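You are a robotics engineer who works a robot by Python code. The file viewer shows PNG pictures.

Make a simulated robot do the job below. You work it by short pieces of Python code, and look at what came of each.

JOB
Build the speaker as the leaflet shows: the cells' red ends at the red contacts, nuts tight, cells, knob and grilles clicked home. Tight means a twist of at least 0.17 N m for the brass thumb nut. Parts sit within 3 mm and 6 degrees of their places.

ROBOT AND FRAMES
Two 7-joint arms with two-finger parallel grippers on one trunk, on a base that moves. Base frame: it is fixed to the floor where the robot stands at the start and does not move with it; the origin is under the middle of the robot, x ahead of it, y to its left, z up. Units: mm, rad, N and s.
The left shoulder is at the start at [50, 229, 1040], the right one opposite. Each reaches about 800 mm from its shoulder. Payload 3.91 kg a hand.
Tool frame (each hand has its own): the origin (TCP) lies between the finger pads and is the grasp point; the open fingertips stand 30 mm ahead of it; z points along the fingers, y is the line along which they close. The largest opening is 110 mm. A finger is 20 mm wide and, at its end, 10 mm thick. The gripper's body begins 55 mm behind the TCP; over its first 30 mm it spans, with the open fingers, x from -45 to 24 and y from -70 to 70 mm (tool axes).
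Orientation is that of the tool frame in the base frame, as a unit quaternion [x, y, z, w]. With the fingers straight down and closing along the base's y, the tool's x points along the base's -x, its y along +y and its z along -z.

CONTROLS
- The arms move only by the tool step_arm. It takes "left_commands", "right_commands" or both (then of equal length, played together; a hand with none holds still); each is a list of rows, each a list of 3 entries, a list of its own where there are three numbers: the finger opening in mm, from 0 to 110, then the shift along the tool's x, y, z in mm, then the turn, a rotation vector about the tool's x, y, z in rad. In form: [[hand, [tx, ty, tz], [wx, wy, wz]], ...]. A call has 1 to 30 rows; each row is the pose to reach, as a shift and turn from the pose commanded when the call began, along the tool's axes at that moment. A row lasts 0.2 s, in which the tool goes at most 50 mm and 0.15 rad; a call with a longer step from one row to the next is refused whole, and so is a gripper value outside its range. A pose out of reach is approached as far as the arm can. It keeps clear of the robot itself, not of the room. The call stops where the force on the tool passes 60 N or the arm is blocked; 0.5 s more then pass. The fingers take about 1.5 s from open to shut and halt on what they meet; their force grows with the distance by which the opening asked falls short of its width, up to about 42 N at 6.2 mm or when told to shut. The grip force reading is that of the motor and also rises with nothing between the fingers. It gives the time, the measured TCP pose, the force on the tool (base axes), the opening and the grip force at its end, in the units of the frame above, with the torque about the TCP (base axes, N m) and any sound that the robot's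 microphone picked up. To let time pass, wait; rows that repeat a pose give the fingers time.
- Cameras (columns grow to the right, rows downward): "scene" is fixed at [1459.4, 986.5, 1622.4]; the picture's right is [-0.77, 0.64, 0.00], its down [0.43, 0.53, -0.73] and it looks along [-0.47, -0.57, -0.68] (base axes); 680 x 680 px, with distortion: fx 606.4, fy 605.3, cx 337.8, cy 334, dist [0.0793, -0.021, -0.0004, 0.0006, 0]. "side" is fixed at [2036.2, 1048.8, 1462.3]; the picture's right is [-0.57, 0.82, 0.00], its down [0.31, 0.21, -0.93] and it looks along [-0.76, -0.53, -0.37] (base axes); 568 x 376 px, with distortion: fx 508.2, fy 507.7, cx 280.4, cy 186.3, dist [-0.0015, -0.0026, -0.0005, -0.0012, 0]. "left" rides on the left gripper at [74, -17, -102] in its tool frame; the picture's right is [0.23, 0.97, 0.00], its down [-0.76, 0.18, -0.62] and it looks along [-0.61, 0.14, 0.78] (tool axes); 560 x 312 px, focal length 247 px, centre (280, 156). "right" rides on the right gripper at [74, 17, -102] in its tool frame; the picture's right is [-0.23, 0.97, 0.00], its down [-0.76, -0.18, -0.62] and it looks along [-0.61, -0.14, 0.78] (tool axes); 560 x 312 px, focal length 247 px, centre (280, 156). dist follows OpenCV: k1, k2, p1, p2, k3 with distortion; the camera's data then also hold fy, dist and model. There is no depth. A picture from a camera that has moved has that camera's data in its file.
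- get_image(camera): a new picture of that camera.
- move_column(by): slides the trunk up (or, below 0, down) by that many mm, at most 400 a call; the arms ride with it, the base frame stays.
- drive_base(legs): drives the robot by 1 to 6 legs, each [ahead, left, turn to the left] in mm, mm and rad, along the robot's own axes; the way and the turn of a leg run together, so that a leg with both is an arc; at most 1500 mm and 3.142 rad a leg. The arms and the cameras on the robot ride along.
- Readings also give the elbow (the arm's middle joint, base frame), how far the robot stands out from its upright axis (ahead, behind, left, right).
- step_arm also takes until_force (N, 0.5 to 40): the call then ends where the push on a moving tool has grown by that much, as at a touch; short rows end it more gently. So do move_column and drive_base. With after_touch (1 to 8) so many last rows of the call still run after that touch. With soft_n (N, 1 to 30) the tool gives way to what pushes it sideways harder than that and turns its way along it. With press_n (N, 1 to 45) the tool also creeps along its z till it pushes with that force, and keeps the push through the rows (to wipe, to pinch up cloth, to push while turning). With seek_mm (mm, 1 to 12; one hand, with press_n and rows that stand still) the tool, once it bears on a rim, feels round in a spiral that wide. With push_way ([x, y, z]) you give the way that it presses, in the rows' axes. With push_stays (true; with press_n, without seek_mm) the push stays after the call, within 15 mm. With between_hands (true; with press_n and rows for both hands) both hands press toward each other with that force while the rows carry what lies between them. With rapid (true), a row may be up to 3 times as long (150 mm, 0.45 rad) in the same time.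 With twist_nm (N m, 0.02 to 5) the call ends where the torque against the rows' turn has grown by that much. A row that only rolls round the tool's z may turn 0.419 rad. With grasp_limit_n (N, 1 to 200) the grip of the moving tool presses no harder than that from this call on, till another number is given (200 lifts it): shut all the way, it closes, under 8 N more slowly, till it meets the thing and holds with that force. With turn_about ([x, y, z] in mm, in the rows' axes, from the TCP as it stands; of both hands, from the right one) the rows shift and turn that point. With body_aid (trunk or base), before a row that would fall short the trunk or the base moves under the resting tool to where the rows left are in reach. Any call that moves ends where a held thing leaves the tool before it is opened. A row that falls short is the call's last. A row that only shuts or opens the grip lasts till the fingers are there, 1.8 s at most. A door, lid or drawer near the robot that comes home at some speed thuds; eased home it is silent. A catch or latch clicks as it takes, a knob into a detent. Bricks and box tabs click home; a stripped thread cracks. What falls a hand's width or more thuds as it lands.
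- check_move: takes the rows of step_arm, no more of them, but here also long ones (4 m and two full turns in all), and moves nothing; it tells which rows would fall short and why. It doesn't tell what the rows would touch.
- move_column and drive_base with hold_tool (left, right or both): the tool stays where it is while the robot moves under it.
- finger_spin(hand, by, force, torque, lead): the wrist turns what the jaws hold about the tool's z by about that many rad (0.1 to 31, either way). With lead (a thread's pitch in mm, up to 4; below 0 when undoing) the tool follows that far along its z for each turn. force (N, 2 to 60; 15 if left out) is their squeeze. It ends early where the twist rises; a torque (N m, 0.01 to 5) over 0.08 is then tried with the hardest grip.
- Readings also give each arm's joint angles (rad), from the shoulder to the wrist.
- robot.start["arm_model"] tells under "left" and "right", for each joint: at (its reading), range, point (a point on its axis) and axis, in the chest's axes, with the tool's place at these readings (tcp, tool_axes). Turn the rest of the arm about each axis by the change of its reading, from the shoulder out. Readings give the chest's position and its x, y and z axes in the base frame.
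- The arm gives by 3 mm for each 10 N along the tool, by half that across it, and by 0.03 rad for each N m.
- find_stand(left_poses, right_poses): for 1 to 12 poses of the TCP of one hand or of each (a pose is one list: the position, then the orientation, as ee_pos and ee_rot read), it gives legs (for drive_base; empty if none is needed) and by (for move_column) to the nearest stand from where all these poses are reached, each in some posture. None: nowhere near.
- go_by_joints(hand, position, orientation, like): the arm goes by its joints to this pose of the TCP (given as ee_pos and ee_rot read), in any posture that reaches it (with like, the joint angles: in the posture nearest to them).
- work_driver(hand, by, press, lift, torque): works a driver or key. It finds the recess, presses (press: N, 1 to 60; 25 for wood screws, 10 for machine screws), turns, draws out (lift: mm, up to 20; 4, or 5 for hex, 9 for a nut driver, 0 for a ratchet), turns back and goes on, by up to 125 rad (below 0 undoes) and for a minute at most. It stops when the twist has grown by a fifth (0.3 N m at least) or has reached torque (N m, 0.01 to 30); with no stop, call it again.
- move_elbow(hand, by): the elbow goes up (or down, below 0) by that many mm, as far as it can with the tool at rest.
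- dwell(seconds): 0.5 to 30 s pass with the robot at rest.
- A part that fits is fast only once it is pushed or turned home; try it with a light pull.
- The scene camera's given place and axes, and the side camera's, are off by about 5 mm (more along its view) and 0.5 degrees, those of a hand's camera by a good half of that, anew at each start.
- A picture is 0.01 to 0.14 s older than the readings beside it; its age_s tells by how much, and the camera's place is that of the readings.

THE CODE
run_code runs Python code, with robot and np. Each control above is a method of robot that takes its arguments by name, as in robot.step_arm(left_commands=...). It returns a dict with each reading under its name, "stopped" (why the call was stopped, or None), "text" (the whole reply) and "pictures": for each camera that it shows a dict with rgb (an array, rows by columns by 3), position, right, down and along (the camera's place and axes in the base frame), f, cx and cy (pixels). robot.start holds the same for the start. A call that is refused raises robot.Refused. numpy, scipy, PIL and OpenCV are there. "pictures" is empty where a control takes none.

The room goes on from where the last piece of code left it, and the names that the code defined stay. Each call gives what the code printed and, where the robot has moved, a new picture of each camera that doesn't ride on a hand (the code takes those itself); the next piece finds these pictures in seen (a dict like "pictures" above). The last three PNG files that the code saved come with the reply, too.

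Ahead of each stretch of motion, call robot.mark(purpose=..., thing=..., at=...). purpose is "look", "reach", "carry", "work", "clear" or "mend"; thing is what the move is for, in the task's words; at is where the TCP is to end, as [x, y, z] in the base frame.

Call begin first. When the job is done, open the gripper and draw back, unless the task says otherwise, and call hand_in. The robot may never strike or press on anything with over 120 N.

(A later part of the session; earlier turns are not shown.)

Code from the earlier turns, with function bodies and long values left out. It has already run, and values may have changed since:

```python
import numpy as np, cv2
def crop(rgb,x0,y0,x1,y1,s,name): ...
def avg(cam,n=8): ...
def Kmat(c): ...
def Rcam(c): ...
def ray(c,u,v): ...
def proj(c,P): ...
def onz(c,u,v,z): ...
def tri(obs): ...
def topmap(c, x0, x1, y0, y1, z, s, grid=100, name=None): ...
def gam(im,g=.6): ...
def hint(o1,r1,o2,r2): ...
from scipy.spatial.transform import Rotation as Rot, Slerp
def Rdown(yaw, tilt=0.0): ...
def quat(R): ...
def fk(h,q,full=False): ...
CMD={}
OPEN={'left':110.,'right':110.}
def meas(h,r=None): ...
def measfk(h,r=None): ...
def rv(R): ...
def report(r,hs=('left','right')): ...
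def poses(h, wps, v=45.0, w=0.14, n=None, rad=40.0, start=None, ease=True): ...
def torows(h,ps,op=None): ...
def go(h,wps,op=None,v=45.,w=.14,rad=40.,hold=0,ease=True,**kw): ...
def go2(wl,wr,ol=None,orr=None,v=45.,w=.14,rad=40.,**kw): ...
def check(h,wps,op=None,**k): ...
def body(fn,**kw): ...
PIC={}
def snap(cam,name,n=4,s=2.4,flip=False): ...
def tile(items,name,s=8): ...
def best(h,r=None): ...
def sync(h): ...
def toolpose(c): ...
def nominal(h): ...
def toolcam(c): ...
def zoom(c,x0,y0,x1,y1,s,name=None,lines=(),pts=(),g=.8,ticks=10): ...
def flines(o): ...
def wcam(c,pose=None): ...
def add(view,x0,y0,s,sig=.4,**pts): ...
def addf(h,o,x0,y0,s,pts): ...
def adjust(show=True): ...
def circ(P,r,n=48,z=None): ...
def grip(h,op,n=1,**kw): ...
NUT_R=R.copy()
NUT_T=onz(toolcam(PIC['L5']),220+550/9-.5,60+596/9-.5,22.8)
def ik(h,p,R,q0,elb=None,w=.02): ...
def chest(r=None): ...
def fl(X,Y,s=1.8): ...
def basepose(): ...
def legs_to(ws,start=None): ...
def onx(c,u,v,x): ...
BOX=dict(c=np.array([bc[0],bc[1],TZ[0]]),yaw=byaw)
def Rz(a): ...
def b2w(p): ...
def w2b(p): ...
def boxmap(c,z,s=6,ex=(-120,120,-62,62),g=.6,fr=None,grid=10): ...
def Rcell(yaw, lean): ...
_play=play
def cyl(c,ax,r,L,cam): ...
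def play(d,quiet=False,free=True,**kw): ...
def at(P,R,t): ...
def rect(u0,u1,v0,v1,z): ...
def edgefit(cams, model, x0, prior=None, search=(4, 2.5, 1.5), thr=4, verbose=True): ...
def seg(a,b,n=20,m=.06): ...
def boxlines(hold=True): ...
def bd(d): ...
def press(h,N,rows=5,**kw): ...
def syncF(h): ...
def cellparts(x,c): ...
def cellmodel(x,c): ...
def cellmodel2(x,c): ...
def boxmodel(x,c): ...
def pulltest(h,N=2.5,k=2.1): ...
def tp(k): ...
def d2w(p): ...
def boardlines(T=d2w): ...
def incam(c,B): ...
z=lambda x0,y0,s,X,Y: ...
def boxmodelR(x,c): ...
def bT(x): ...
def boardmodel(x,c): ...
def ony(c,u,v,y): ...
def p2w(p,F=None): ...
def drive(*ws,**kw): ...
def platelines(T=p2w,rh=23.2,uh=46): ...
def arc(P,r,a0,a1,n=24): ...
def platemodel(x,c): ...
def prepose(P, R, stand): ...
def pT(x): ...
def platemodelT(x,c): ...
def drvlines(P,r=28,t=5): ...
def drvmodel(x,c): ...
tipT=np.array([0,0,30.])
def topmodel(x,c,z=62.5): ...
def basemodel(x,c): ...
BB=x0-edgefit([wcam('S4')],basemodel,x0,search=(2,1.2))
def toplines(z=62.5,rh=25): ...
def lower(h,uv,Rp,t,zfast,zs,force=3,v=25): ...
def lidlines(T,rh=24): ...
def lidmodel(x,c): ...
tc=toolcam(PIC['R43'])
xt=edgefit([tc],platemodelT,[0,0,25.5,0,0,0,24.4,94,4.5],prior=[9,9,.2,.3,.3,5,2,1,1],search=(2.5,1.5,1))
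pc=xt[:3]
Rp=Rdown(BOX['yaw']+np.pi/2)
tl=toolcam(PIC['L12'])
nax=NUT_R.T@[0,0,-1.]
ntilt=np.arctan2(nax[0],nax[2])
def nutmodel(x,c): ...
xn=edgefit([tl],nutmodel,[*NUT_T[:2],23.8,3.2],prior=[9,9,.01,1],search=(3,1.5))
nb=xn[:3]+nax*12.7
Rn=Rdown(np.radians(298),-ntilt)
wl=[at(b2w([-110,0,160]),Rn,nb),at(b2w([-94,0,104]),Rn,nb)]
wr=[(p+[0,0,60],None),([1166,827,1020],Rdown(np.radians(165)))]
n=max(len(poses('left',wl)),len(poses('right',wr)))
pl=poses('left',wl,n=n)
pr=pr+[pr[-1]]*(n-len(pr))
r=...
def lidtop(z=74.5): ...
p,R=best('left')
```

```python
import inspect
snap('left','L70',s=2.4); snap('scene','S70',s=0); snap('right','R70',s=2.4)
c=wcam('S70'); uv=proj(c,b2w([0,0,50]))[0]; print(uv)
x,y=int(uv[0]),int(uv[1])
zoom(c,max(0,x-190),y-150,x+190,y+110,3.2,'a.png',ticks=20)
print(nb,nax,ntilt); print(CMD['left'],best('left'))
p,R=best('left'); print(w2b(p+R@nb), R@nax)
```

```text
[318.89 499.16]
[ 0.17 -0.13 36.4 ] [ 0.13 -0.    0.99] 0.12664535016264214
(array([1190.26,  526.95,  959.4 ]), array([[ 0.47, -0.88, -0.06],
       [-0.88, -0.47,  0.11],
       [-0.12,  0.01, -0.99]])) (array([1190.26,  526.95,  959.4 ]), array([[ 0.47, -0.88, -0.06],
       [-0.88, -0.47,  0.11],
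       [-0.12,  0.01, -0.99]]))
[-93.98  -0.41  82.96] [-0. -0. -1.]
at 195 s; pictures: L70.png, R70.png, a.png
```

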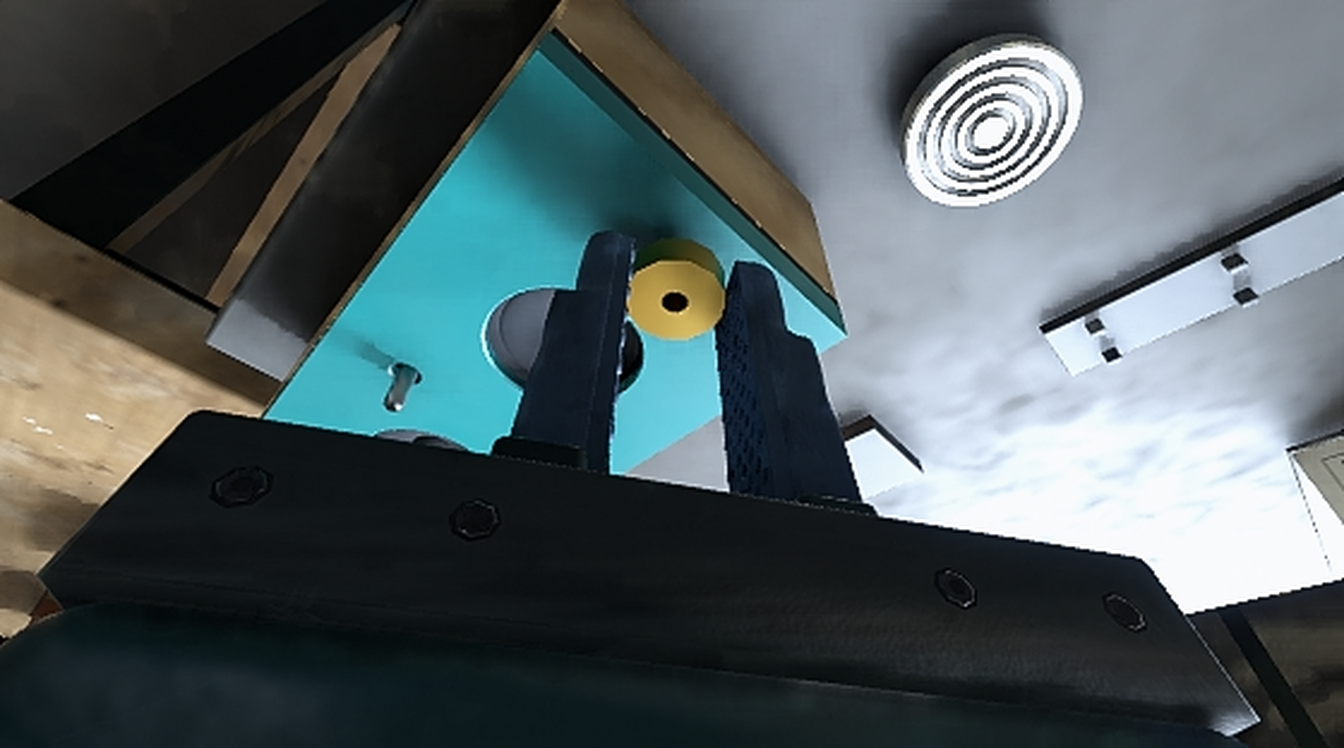

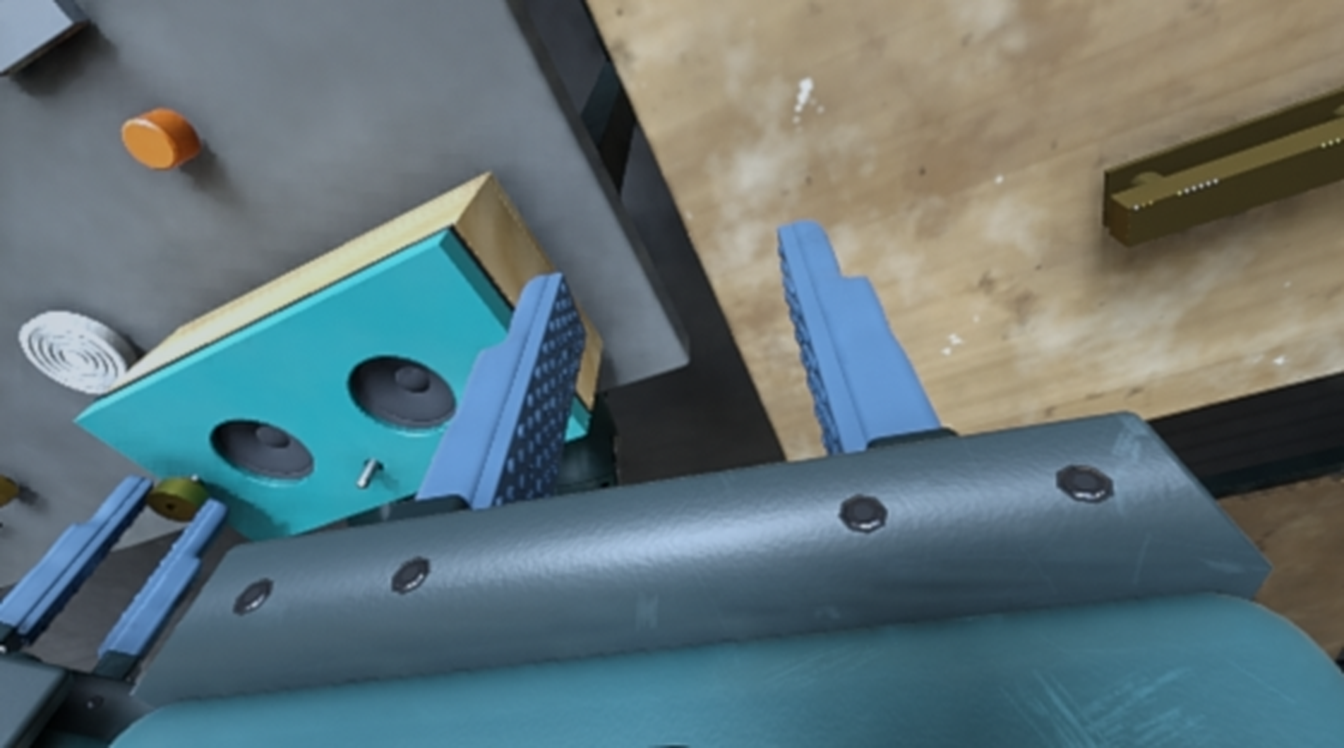

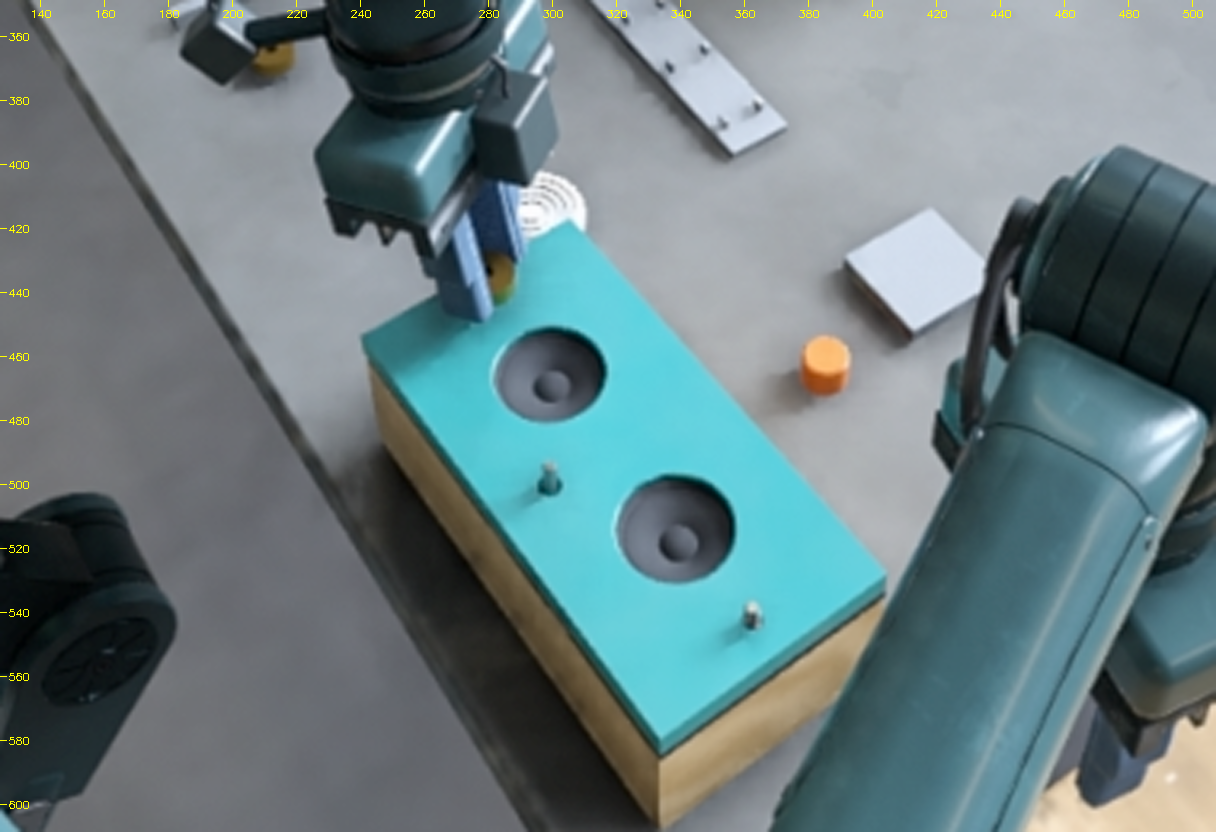

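```python
p,R=CMD['left']; Pn=p+R@nb
def turnposes(Pn,R,t,ang,step=.14,dz=0):
    n=int(np.ceil(abs(ang)/step))+1
    pr=np.minimum(1,np.minimum((np.arange(n)+1)/2.,(n-np.arange(n))/2.)); s=np.cumsum(pr)/pr.sum()
    return [at(Pn+[0,0,dz*k],Rz(-ang*k)@R,t) for k in s]
for ang in (np.radians(120),np.radians(180)):
    ps=turnposes(Pn,R,nb,ang)
    r=robot.check_move(left_commands=torows('left',ps)); print(len(ps),r['text'])
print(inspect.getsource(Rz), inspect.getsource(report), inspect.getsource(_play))
```

```text
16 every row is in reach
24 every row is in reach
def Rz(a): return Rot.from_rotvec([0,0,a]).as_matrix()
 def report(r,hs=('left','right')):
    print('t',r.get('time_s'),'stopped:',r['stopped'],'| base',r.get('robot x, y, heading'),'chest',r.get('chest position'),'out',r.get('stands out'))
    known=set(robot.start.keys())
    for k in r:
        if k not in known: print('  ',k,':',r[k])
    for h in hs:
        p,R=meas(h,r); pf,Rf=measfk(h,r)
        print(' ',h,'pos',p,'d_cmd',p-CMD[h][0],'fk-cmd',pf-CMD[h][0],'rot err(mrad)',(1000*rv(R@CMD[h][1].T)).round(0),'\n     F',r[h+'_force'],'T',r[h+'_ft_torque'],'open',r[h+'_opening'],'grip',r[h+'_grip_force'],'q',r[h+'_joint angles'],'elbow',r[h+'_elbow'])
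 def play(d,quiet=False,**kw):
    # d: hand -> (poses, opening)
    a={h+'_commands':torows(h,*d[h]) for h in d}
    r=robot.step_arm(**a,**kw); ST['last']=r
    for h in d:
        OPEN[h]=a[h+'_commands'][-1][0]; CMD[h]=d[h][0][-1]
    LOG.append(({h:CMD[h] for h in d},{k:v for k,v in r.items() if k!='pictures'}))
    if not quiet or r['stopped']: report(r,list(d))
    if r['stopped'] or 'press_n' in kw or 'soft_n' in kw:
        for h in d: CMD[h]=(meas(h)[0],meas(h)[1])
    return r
at 195 s; pictures: scene, side
```

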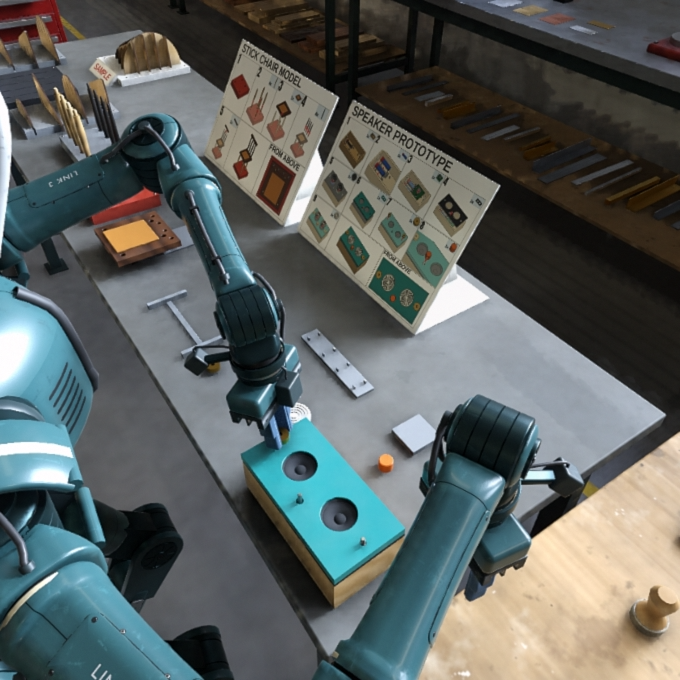

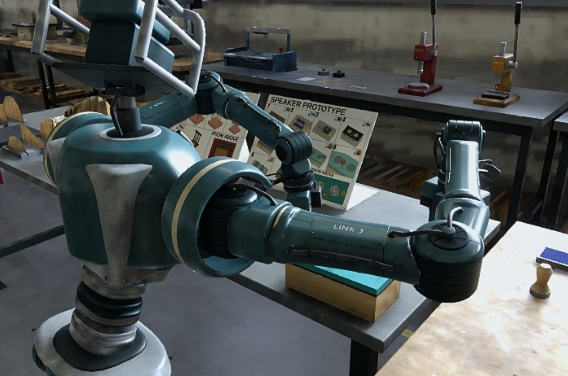

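```python
ps=turnposes(Pn,R,nb,np.radians(120),dz=-.8)
robot.mark(purpose='work',thing='brass thumb nut on the left stud',at=[float(a) for a in ps[-1][0]])
way=CMD['left'][1].T@[0,0,-1.]
r=play({'left':(ps,None)},press_n=3,push_way=[float(a) for a in way],twist_nm=.15)
print(r['text'][-500:])
p,R=best('left'); print(w2b(p+R@nb), R@nax)
snap('left','L71',s=2.4); snap('scene','S71',s=0); snap('right','R71',s=0)
zoom(wcam('R71'),10,160,130,260,8,'a.png')
x0=np.array([*BOX['c'][:2],BOX['yaw']*100])
print(edgefit([wcam('S71')],basemodel,x0,search=(2,1.2))+BB-x0)
```

```text
t 198.9 stopped: None | base [1524.8, 360.5, 2.972] chest [1522.4, 361.6, 1130.3] out [528.0, 295.0, 295.0, 581.0]
   left joints allow a turn about the tool's z of : [1.396, -4.887]
   stops so far : 1
  left pos [1183.9  529.9  958.7] d_cmd [ 0.15 -0.95  0.1 ] fk-cmd [-0.36  0.41 -0.21] rot err(mrad) [-2. -5. -2.] 
     F [-0.8, -0.7, 3.0] T [-0.02, 0.0, 0.05] open 22.6 grip 20.1 q [1.646, -0.049, -1.599, 1.494, 1.775, -1.527, -1.47] elbow [1135.7, 234.2, 1152.3]
 0.01, 0.0]
right_opening: 52.7
right_grip_force: 0.0
right_joint angles: [1.517, 1.255, -1.251, 1.74, -1.543, 1.834, 0.578]
right_elbow: [1447.8, 902.0, 1128.2]
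left joints allow a turn about the tool's z of: [1.396, -4.887]
trunk travel left (down, up): [-350.0, 153.0]
robot x, y, heading: [1524.8, 360.5, 2.972]
stands out: [528.0, 295.0, 295.0, 581.0]
chest position: [1522.4, 361.6, 1130.3]
chest axes: [[-0.9854, 0.1704, 0.0001], [-0.1704, -0.9854, 0.0001], [0.0002, 0.0, 1.0]]
stops so far: 1
[-94.31  -0.45  82.12] [ 0.  0. -1.]
edgefit [1194.44  625.22  151.18] n [56] med 0.07
[ 0.32 -0.17  0.19]
at 199 s; pictures: scene, side, L71.png, a.png
```

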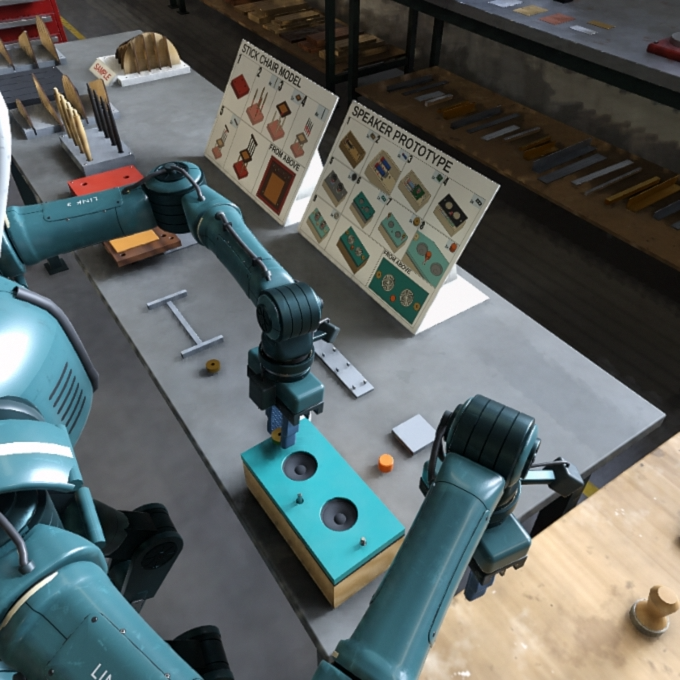

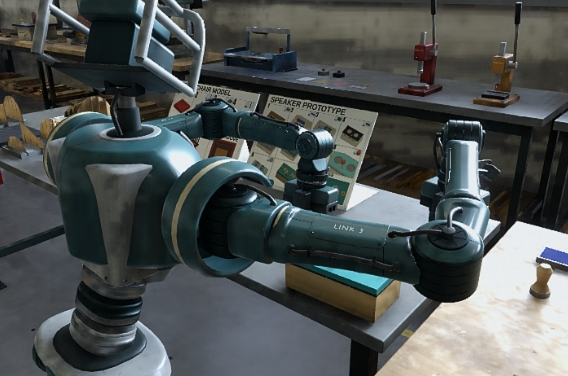

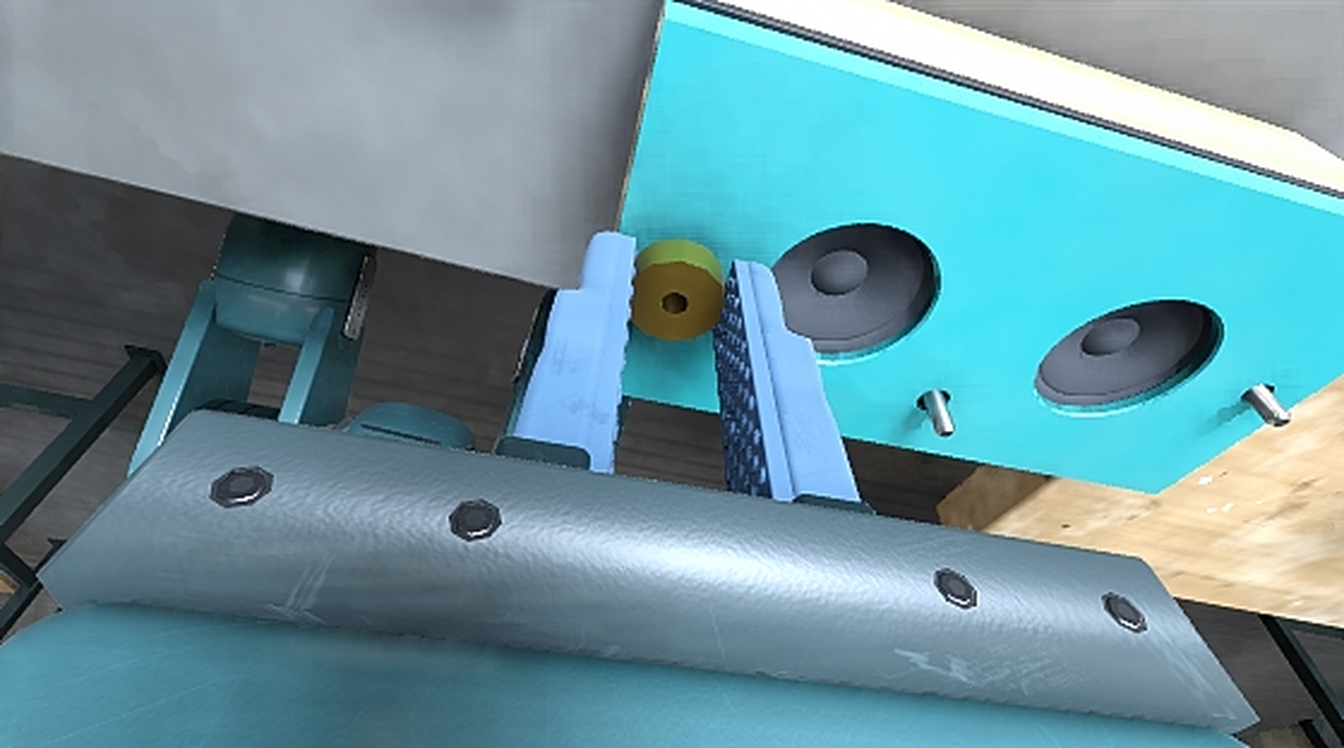

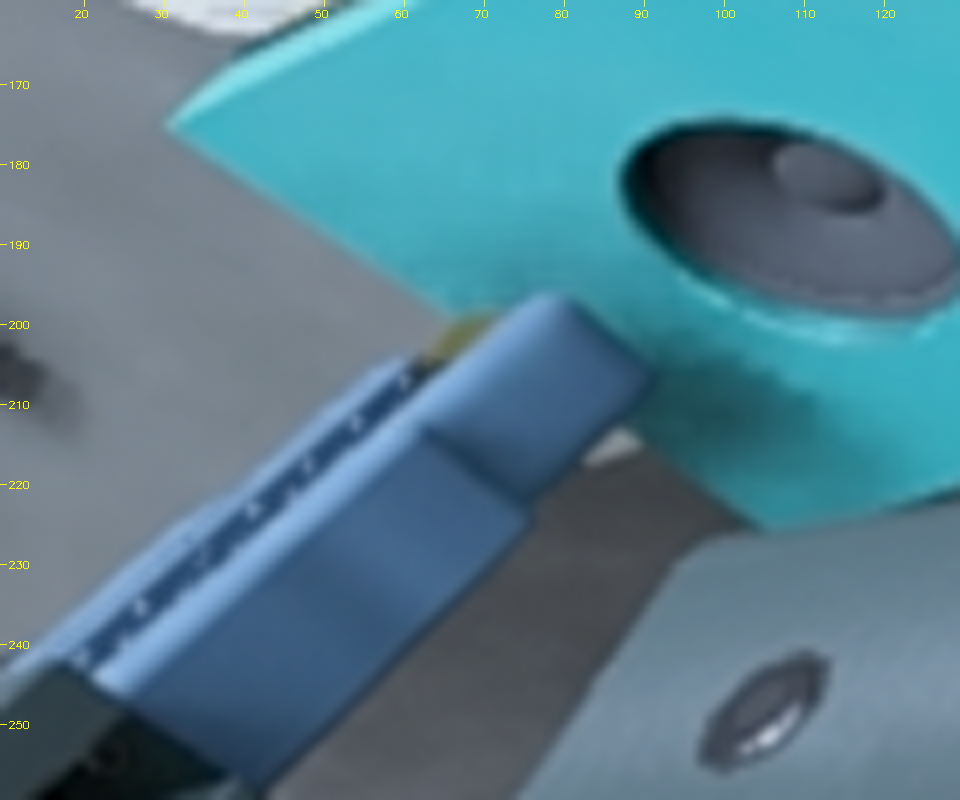

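```python
Rv=Rdown(np.radians(298))
tgt=at(b2w([-94.1,-.4,86.3]),Rv,tipT)
robot.mark(purpose='work',thing='brass thumb nut on the left stud',at=[float(a) for a in tgt[0]])
p,R=CMD['left']; T0=p+R@tipT; T1=b2w([-94.1,-.4,86.3]); n=16
pr=np.minimum(1,np.minimum((np.arange(n)+1)/2.,(n-np.arange(n))/2.)); s=np.cumsum(pr)/pr.sum()
Rend=Rz(np.radians(-120))@Rv; dv=rv(R.T@Rend)
ps=[CMD['left']]+[at(T0+(T1-T0)*k,Rz(np.radians(120)*k)@R@Rot.from_rotvec(dv*k).as_matrix(),tipT) for k in s]
r=robot.check_move(left_commands=torows('left',ps,33)); print(r['text'])
if 'every row' in r['text']:
    r=play({'left':(ps,33)})
    p,R=best('left'); print(w2b(p+R@tipT), R[:,2])
    snap('left','L72',s=0); snap('scene','S72',s=0); snap('right','R72',s=0)
    zoom(wcam('R72'),10,160,130,260,8,'a.png')
    zoom(wcam('L72'),220,70,350,180,8,'b.png',lines=[circ(b2w([-94.1,-.4,94.8]),12)])
```

```text
every row is in reach
t 202.9 stopped: None | base [1524.8, 360.5, 2.972] chest [1522.4, 361.5, 1130.7] out [529.0, 295.0, 295.0, 581.0]
   left joints allow a turn about the tool's z of : [3.665, -2.618]
   stops so far : 1
  left pos [1189.7  530.   955.6] d_cmd [ 1.59 -0.66 -1.  ] fk-cmd [ 1.12 -0.04 -0.53] rot err(mrad) [ 6. -1.  4.] 
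     F [-0.4, -0.5, -0.3] T [0.0, -0.03, 0.0] open 33.6 grip 0.1 q [1.782, -0.068, -1.726, 1.585, 1.782, -1.396, 0.712] elbow [1145.8, 236.7, 1191.9]
[-94.18  -1.8   85.53] [ 0.    0.01 -1.  ]
at 203 s; pictures: scene, side, a.png, b.png
```

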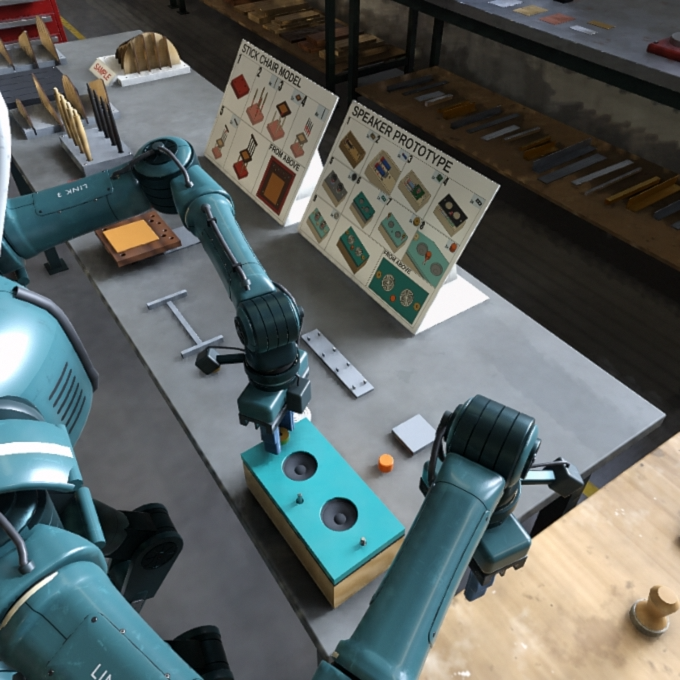

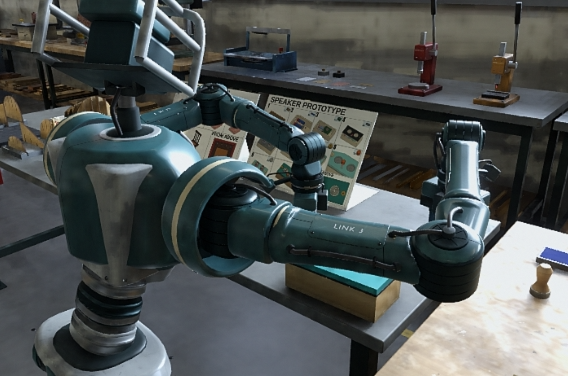

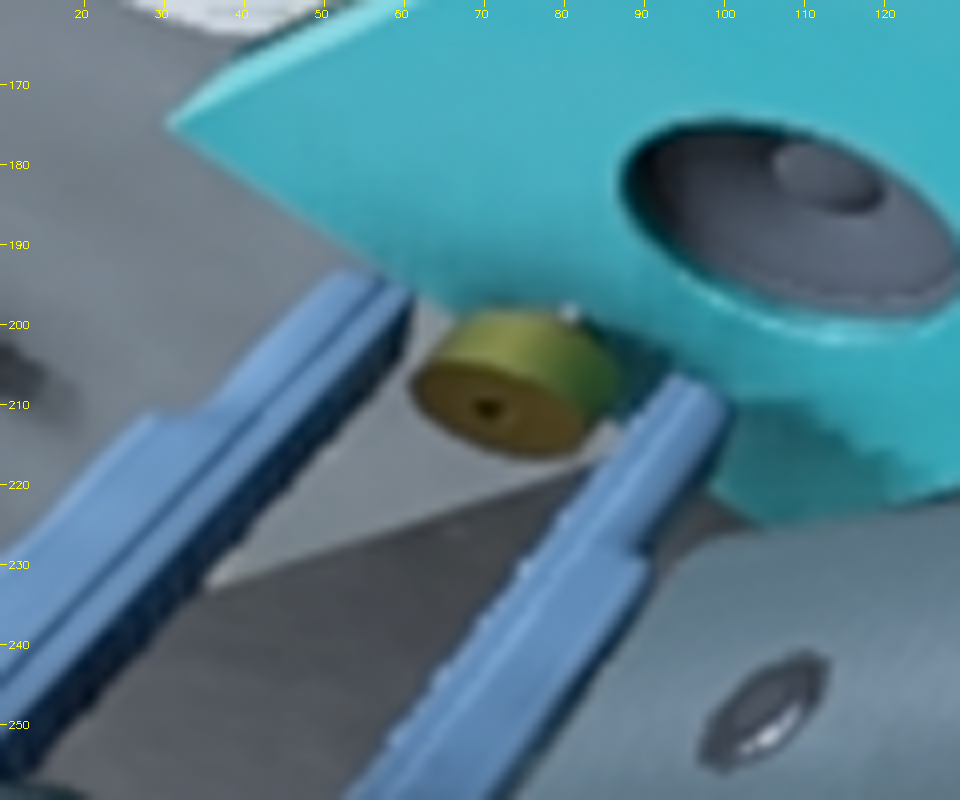

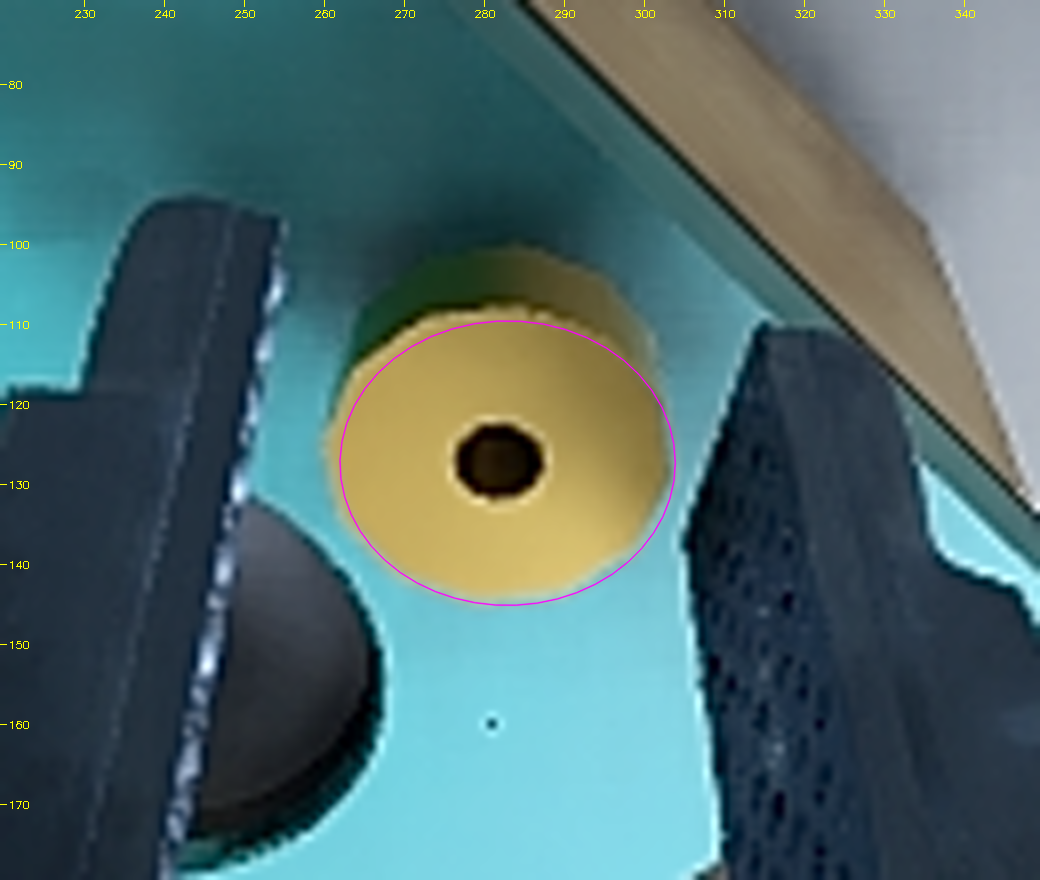

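```python
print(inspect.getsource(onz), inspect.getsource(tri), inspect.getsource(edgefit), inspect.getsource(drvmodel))
P=tri([(wcam('L72'),(281.8,127.1)),(wcam('R72'),(70.4,210.5))]); print(P)
tc=toolcam(PIC['L72'])
for z in (20,21,22): print(onz(tc,(281.8,127.1),z))
```

```text
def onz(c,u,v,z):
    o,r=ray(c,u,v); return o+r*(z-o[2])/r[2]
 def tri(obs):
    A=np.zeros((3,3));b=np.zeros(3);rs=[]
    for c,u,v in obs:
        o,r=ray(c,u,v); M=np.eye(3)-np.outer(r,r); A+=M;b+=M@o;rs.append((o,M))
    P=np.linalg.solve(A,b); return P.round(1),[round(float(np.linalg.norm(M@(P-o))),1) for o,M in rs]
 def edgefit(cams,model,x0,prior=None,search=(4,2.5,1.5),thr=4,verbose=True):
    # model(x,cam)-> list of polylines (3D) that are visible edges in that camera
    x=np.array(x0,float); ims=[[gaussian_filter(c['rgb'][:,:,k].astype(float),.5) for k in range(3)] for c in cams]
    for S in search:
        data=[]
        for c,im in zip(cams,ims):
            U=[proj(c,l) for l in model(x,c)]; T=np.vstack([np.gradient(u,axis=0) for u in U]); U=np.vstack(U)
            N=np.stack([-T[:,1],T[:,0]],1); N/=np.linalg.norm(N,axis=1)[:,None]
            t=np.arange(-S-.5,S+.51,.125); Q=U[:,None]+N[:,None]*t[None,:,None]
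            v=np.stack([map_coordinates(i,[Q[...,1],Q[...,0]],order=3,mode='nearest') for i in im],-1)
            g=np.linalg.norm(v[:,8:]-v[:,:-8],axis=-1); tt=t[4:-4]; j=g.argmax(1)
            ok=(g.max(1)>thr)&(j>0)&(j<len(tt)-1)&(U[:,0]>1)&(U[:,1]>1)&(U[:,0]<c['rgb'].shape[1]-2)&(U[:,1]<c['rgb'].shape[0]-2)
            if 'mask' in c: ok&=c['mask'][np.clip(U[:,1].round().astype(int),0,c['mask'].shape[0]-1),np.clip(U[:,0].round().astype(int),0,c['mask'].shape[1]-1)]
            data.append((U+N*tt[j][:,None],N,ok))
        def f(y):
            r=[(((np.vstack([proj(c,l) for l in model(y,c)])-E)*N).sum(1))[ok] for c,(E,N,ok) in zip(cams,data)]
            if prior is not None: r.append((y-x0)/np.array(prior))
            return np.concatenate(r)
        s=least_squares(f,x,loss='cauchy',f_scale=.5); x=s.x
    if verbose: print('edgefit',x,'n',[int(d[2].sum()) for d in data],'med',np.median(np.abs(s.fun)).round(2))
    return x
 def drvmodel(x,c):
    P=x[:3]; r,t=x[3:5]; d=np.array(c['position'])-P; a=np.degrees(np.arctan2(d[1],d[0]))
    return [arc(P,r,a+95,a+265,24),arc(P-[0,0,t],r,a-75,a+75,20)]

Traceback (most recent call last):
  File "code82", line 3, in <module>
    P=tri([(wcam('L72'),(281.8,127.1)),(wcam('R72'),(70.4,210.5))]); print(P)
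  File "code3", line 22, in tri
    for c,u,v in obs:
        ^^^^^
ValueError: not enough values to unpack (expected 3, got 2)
at 203 s; pictures: none, as the robot has not moved
```

```python
P,e=tri([(wcam('L72'),281.8,127.1),(wcam('R72'),70.4,210.5)]); print(w2b(P),e)
tc=toolcam(PIC['L72'])
for z in (20,21,22): print(onz(tc,281.8,127.1,z))
p,R=best('left'); print(R.T@(P-p))
x=edgefit([wcam('L72'),wcam('R72')],drvmodel,[*P,12.2,9.5],search=(2,1.2)); print(w2b(x[:3]),R.T@(x[:3]-p))
print(CMD['left'][0]-p)
```

```text
[-94.54  -0.72  94.9 ] [0.8, 0.8]
[ 0.26  0.17 20.  ]
[-0.35  0.32 21.  ]
[-0.96  0.47 22.  ]
[-0.31  1.07 20.63]
edgefit [1189.01  530.5   935.18   12.18    9.22] n [42, 41] med 0.12
[-94.2   -1.31  94.88] [-0.29  0.39 20.65]
[-0.79  0.2   0.45]
at 203 s; pictures: none, as the robot has not moved
```

```python
robot.mark(purpose='work',thing='brass thumb nut on the left stud',at=[float(a) for a in p-[0,0,3]])
r=body('finger_spin',hand='left',by=18.8,force=15,torque=.08,lead=1.0)
print(r['text'][-700:])
OPEN['left']=r['left_opening']
p,R=best('left'); print(w2b(p+R@tipT), R[:,2], np.degrees(np.arctan2(R[1,0],R[0,0])))
snap('left','L73',s=0); snap('scene','S73',s=0); snap('right','R73',s=0)
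zoom(wcam('R73'),10,160,130,260,8,'a.png')
zoom(wcam('L73'),220,70,350,180,8,'b.png',lines=[circ(b2w([-94.2,-1,91.9]),12)])
print(edgefit([wcam('S73')],basemodel,x0,search=(2,1.2))+BB-x0)
```

```text
t 243.4 stopped: None | base [1524.8, 360.5, 2.972] chest [1522.3, 361.6, 1130.4] out [529.0, 295.0, 295.0, 581.0]
   left_mean force : [-0.12, -0.49, 0.08]
   right_mean force : [-0.21, -0.27, -0.12]
   stops so far : 1
   fingers rolled : 18.797
   strokes : 7
  left pos [1187.7  531.   952. ] d_cmd [ 0.18 -0.11 -1.03] fk-cmd [-0.18  0.11  1.03] rot err(mrad) [-0. -1. -0.] 
     F [-0.5, 0.0, 0.7] T [0.01, 0.01, -0.01] open 38.0 grip 0.0 q [1.384, -0.087, -1.347, 1.567, 1.389, -1.808, -2.402] elbow [1143.1, 243.1, 1078.2]
  right pos [1166.9  829.3 1019.5] d_cmd [ 0.24  0.03 -0.43] fk-cmd [-0.24 -0.03  0.43] rot err(mrad) [-1.  1.  0.] 
     F [0.3, 0.3, 0.4] T [0.02, 0.0, -0.01] open 52.7 grip 0.0 q [1.517, 1.255, -1.251, 1.74, -1.543, 1.834, 0.578] elbow [1447.8, 902.0, 1128.2]
67, 1.389, -1.808, -2.402]
left_elbow: [1143.1, 243.1, 1078.2]
right_ee_pos: [1166.9, 829.3, 1019.5]
right_ee_rot: [0.131, 0.991, -0.001, -0.003]
right_force: [0.3, 0.3, 0.4]
right_mean force: [-0.21, -0.27, -0.12]
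right_ft_torque: [0.02, 0.0, -0.01]
right_opening: 52.7
right_grip_force: 0.0
right_joint angles: [1.517, 1.255, -1.251, 1.74, -1.543, 1.834, 0.578]
right_elbow: [1447.8, 902.0, 1128.2]
trunk travel left (down, up): [-350.0, 153.0]
robot x, y, heading: [1524.8, 360.5, 2.972]
stands out: [529.0, 295.0, 295.0, 581.0]
chest position: [1522.3, 361.6, 1130.4]
chest axes: [[-0.9854, 0.1704, 0.0], [-0.1704, -0.9854, 0.0], [0.0, 0.0, 1.0]]
stops so far: 1
fingers rolled: 18.797
strokes: 7
[-93.79  -0.11  82.73] [ 0.01 -0.   -1.  ] 120.16042448596632
edgefit [1194.29  625.23  150.98] n [56] med 0.07
[ 0.16 -0.16 -0.01]
at 243 s; pictures: scene, side, a.png, b.png
```

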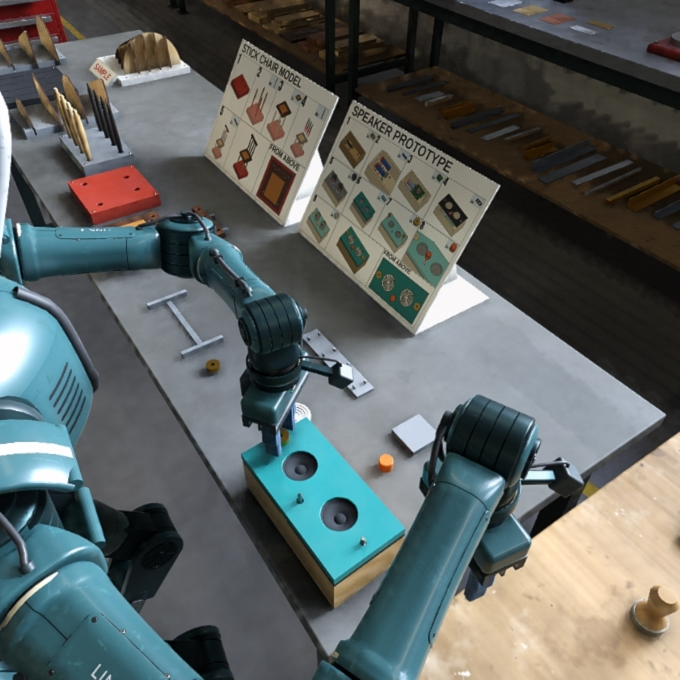

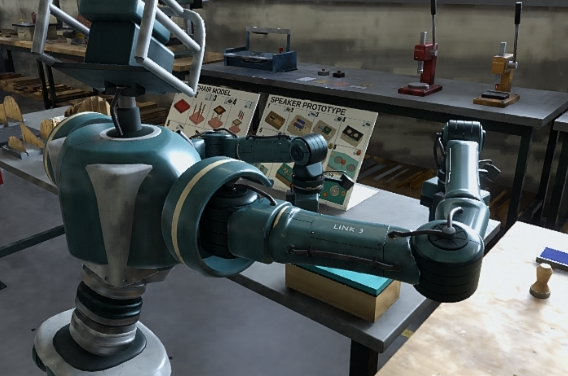

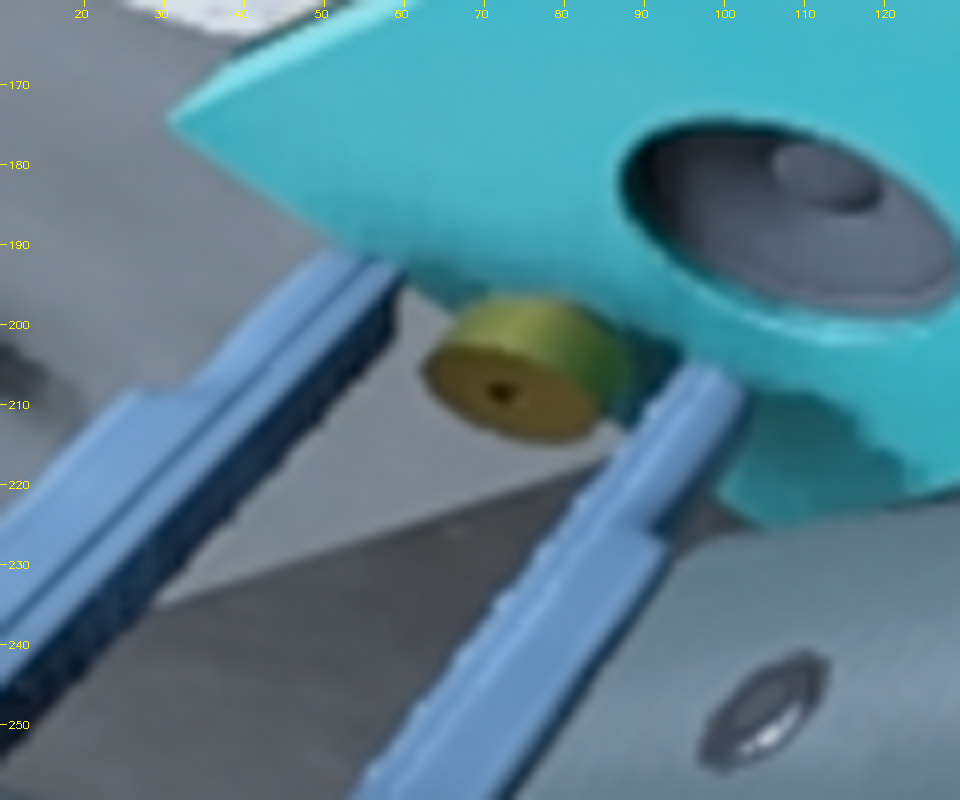

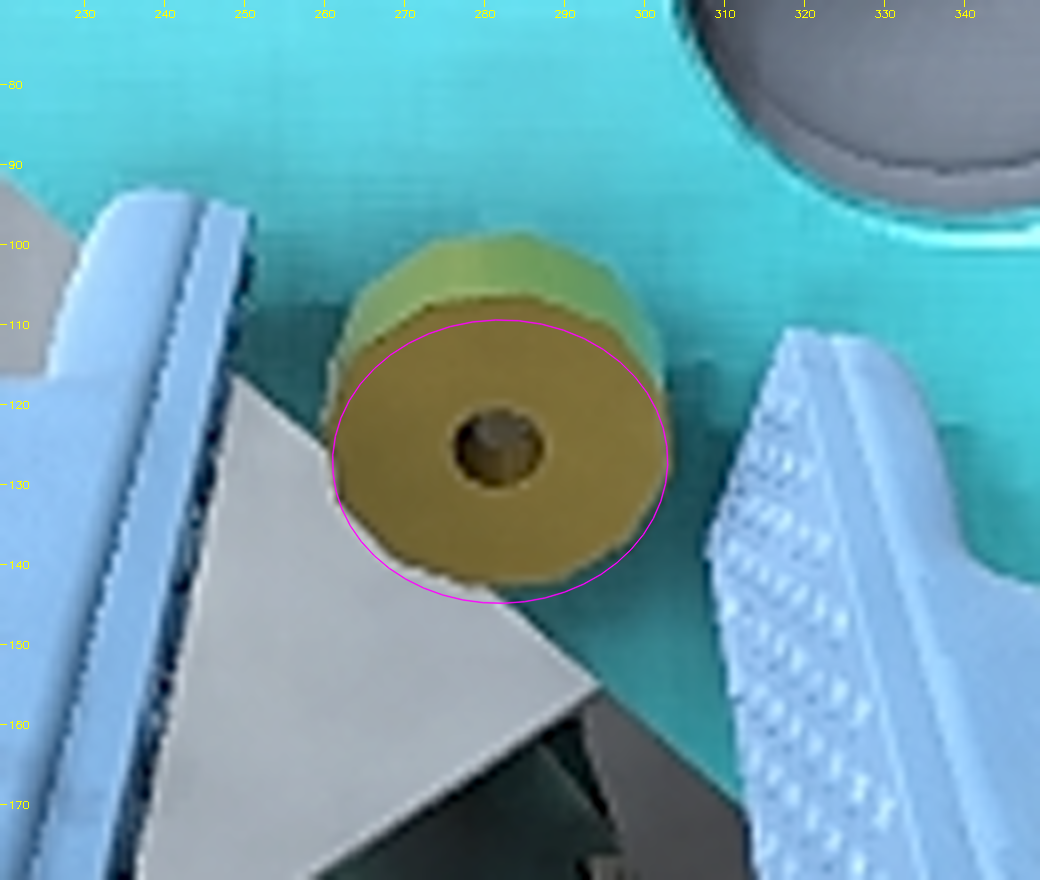

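```python
x72=x.copy()
x=edgefit([wcam('L73'),wcam('R73')],drvmodel,[*(x72[:3]-[0,0,3.5]),12.2,9.3],search=(2.5,2,1.2)); print(w2b(x[:3]),R.T@(x[:3]-p))
for nm in ('R72','R73'):
    y=edgefit([wcam(nm)],drvmodel,[*(x72[:3]-[0,0,3.5*(nm=='R73')]),12.2,9.3],prior=[.01,.01,50,.01,.01],search=(2,1.2)); print(w2b(y[:3]))
print(robot.start['arm_model']['left'])
```

```text
edgefit [1187.55  531.67  932.52   12.09    9.67] n [44, 42] med 0.32
[-93.12   0.22  92.22] [ 0.65  0.17 20.51]
edgefit [1189.01  530.5   935.17   12.2     9.3 ] n [39] med 0.08
[-94.2   -1.31  94.87]
edgefit [1189.01  530.5   931.89   12.2     9.3 ] n [42] med 0.15
[-94.2   -1.31  91.59]
{'at': [0.00908, 1.99317, 0.25517, 1.68494, 2.02964, -1.76226, 0.21328], 'range': [[-1.15192, 2.96706], [-0.40143, 2.56563], [-2.56563, 2.56563], [0.03491, 2.51327], [-2.86234, 2.86234], [-2.00713, 2.00713], [-3.00197, 3.00197]], 'point': [[50.0, 164.6, 0.0], [50.0, 229.0, 0.0], [49.7, 313.8, 38.1], [68.2, 509.7, 131.9], [162.4, 507.7, 158.9], [358.2, 465.6, 197.8], [358.2, 465.6, 142.8]], 'axis': [[0.0, -1.0, 0.0], [1.0, 0.0, 0.0091], [0.0037, -0.9121, -0.4099], [0.2604, 0.3967, -0.8802], [-0.9596, 0.2067, -0.1908], [-0.2106, -0.9776, 0.0003], [-0.0004, 0.0004, 1.0]], 'slides': [False, False, False, False, False, False, False], 'tcp': [358.2, 465.5, 7.8], 'tool_axes': [[-1.0, -0.0011, -0.0004], [-0.0011, 1.0, -0.0004], [0.0004, -0.0004, -1.0]]}
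at 243 s; pictures: none, as the robot has not moved
```

```python
robot.mark(purpose='work',thing='brass thumb nut on the left stud',at=[float(a) for a in p-[0,0,4.3]])
r=body('finger_spin',hand='left',by=31,force=10,torque=.08,lead=1.0)
print(r['text'][-400:])
OPEN['left']=r['left_opening']
p,R=best('left'); print(w2b(p+R@tipT), R[:,2], np.degrees(np.arctan2(R[1,0],R[0,0])))
snap('left','L74',s=0); snap('scene','S74',s=0); snap('right','R74',s=0)
zoom(wcam('R74'),10,160,130,260,8,'a.png')
zoom(wcam('L74'),220,70,350,180,8,'b.png',lines=[circ(b2w([-94,-.5,87.7]),12)])
print(edgefit([wcam('S74')],basemodel,x0,search=(2,1.2))+BB-x0)
```

```text
t 266.1 stopped: the twist at the wrist rose to the torque asked for | base [1524.8, 360.5, 2.972] chest [1522.3, 361.6, 1130.4] out [529.0, 295.0, 295.0, 581.0]
   left_mean force : [0.06, -0.02, -0.19]
   right_mean force : [0.06, 0.04, 0.14]
   stops so far : 1
   fingers rolled : 5.55
   strokes : 4
  left pos [1189.1  529.4  952.3] d_cmd [ 0.47 -0.84 -0.25] fk-cmd [-0.47  0.84  0.25] rot err(mrad) [-0.  1.  1.] 
     F [0.4, -0.6, 0.1] T [0.01, 0.06, 0.0] open 38.1 grip 0.0 q [1.292, -0.108, -1.262, 1.571, 1.292, -1.894, -1.077] elbow [1151.6, 245.3, 1052.5]
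  right pos [1166.9  829.3 1019.5] d_cmd [ 0.33  0.06 -0.43] fk-cmd [-0.33 -0.06  0.43] rot err(mrad) [-0.  0.  0.] 
     F [0.1, -0.1, 0.5] T [-0.01, -0.01, 0.01] open 52.7 grip 0.1 q [1.517, 1.255, -1.251, 1.74, -1.543, 1.833, 0.578] elbow [1447.8, 902.0, 1128.2]
578]
right_elbow: [1447.8, 902.0, 1128.2]
trunk travel left (down, up): [-350.0, 153.0]
robot x, y, heading: [1524.8, 360.5, 2.972]
stands out: [529.0, 295.0, 295.0, 581.0]
chest position: [1522.3, 361.6, 1130.4]
chest axes: [[-0.9854, 0.1704, 0.0], [-0.1704, -0.9854, 0.0], [0.0, 0.0, 1.0]]
stops so far: 1
fingers rolled: 5.55
strokes: 4
stopped: the twist at the wrist rose to the torque asked for
[-94.45  -1.34  82.25] [ 0.01  0.   -1.  ] -162.65752339975026
edgefit [1194.32  625.14  151.09] n [58] med 0.07
[ 0.2  -0.25  0.1 ]
at 266 s; pictures: scene, side, a.png, b.png
```

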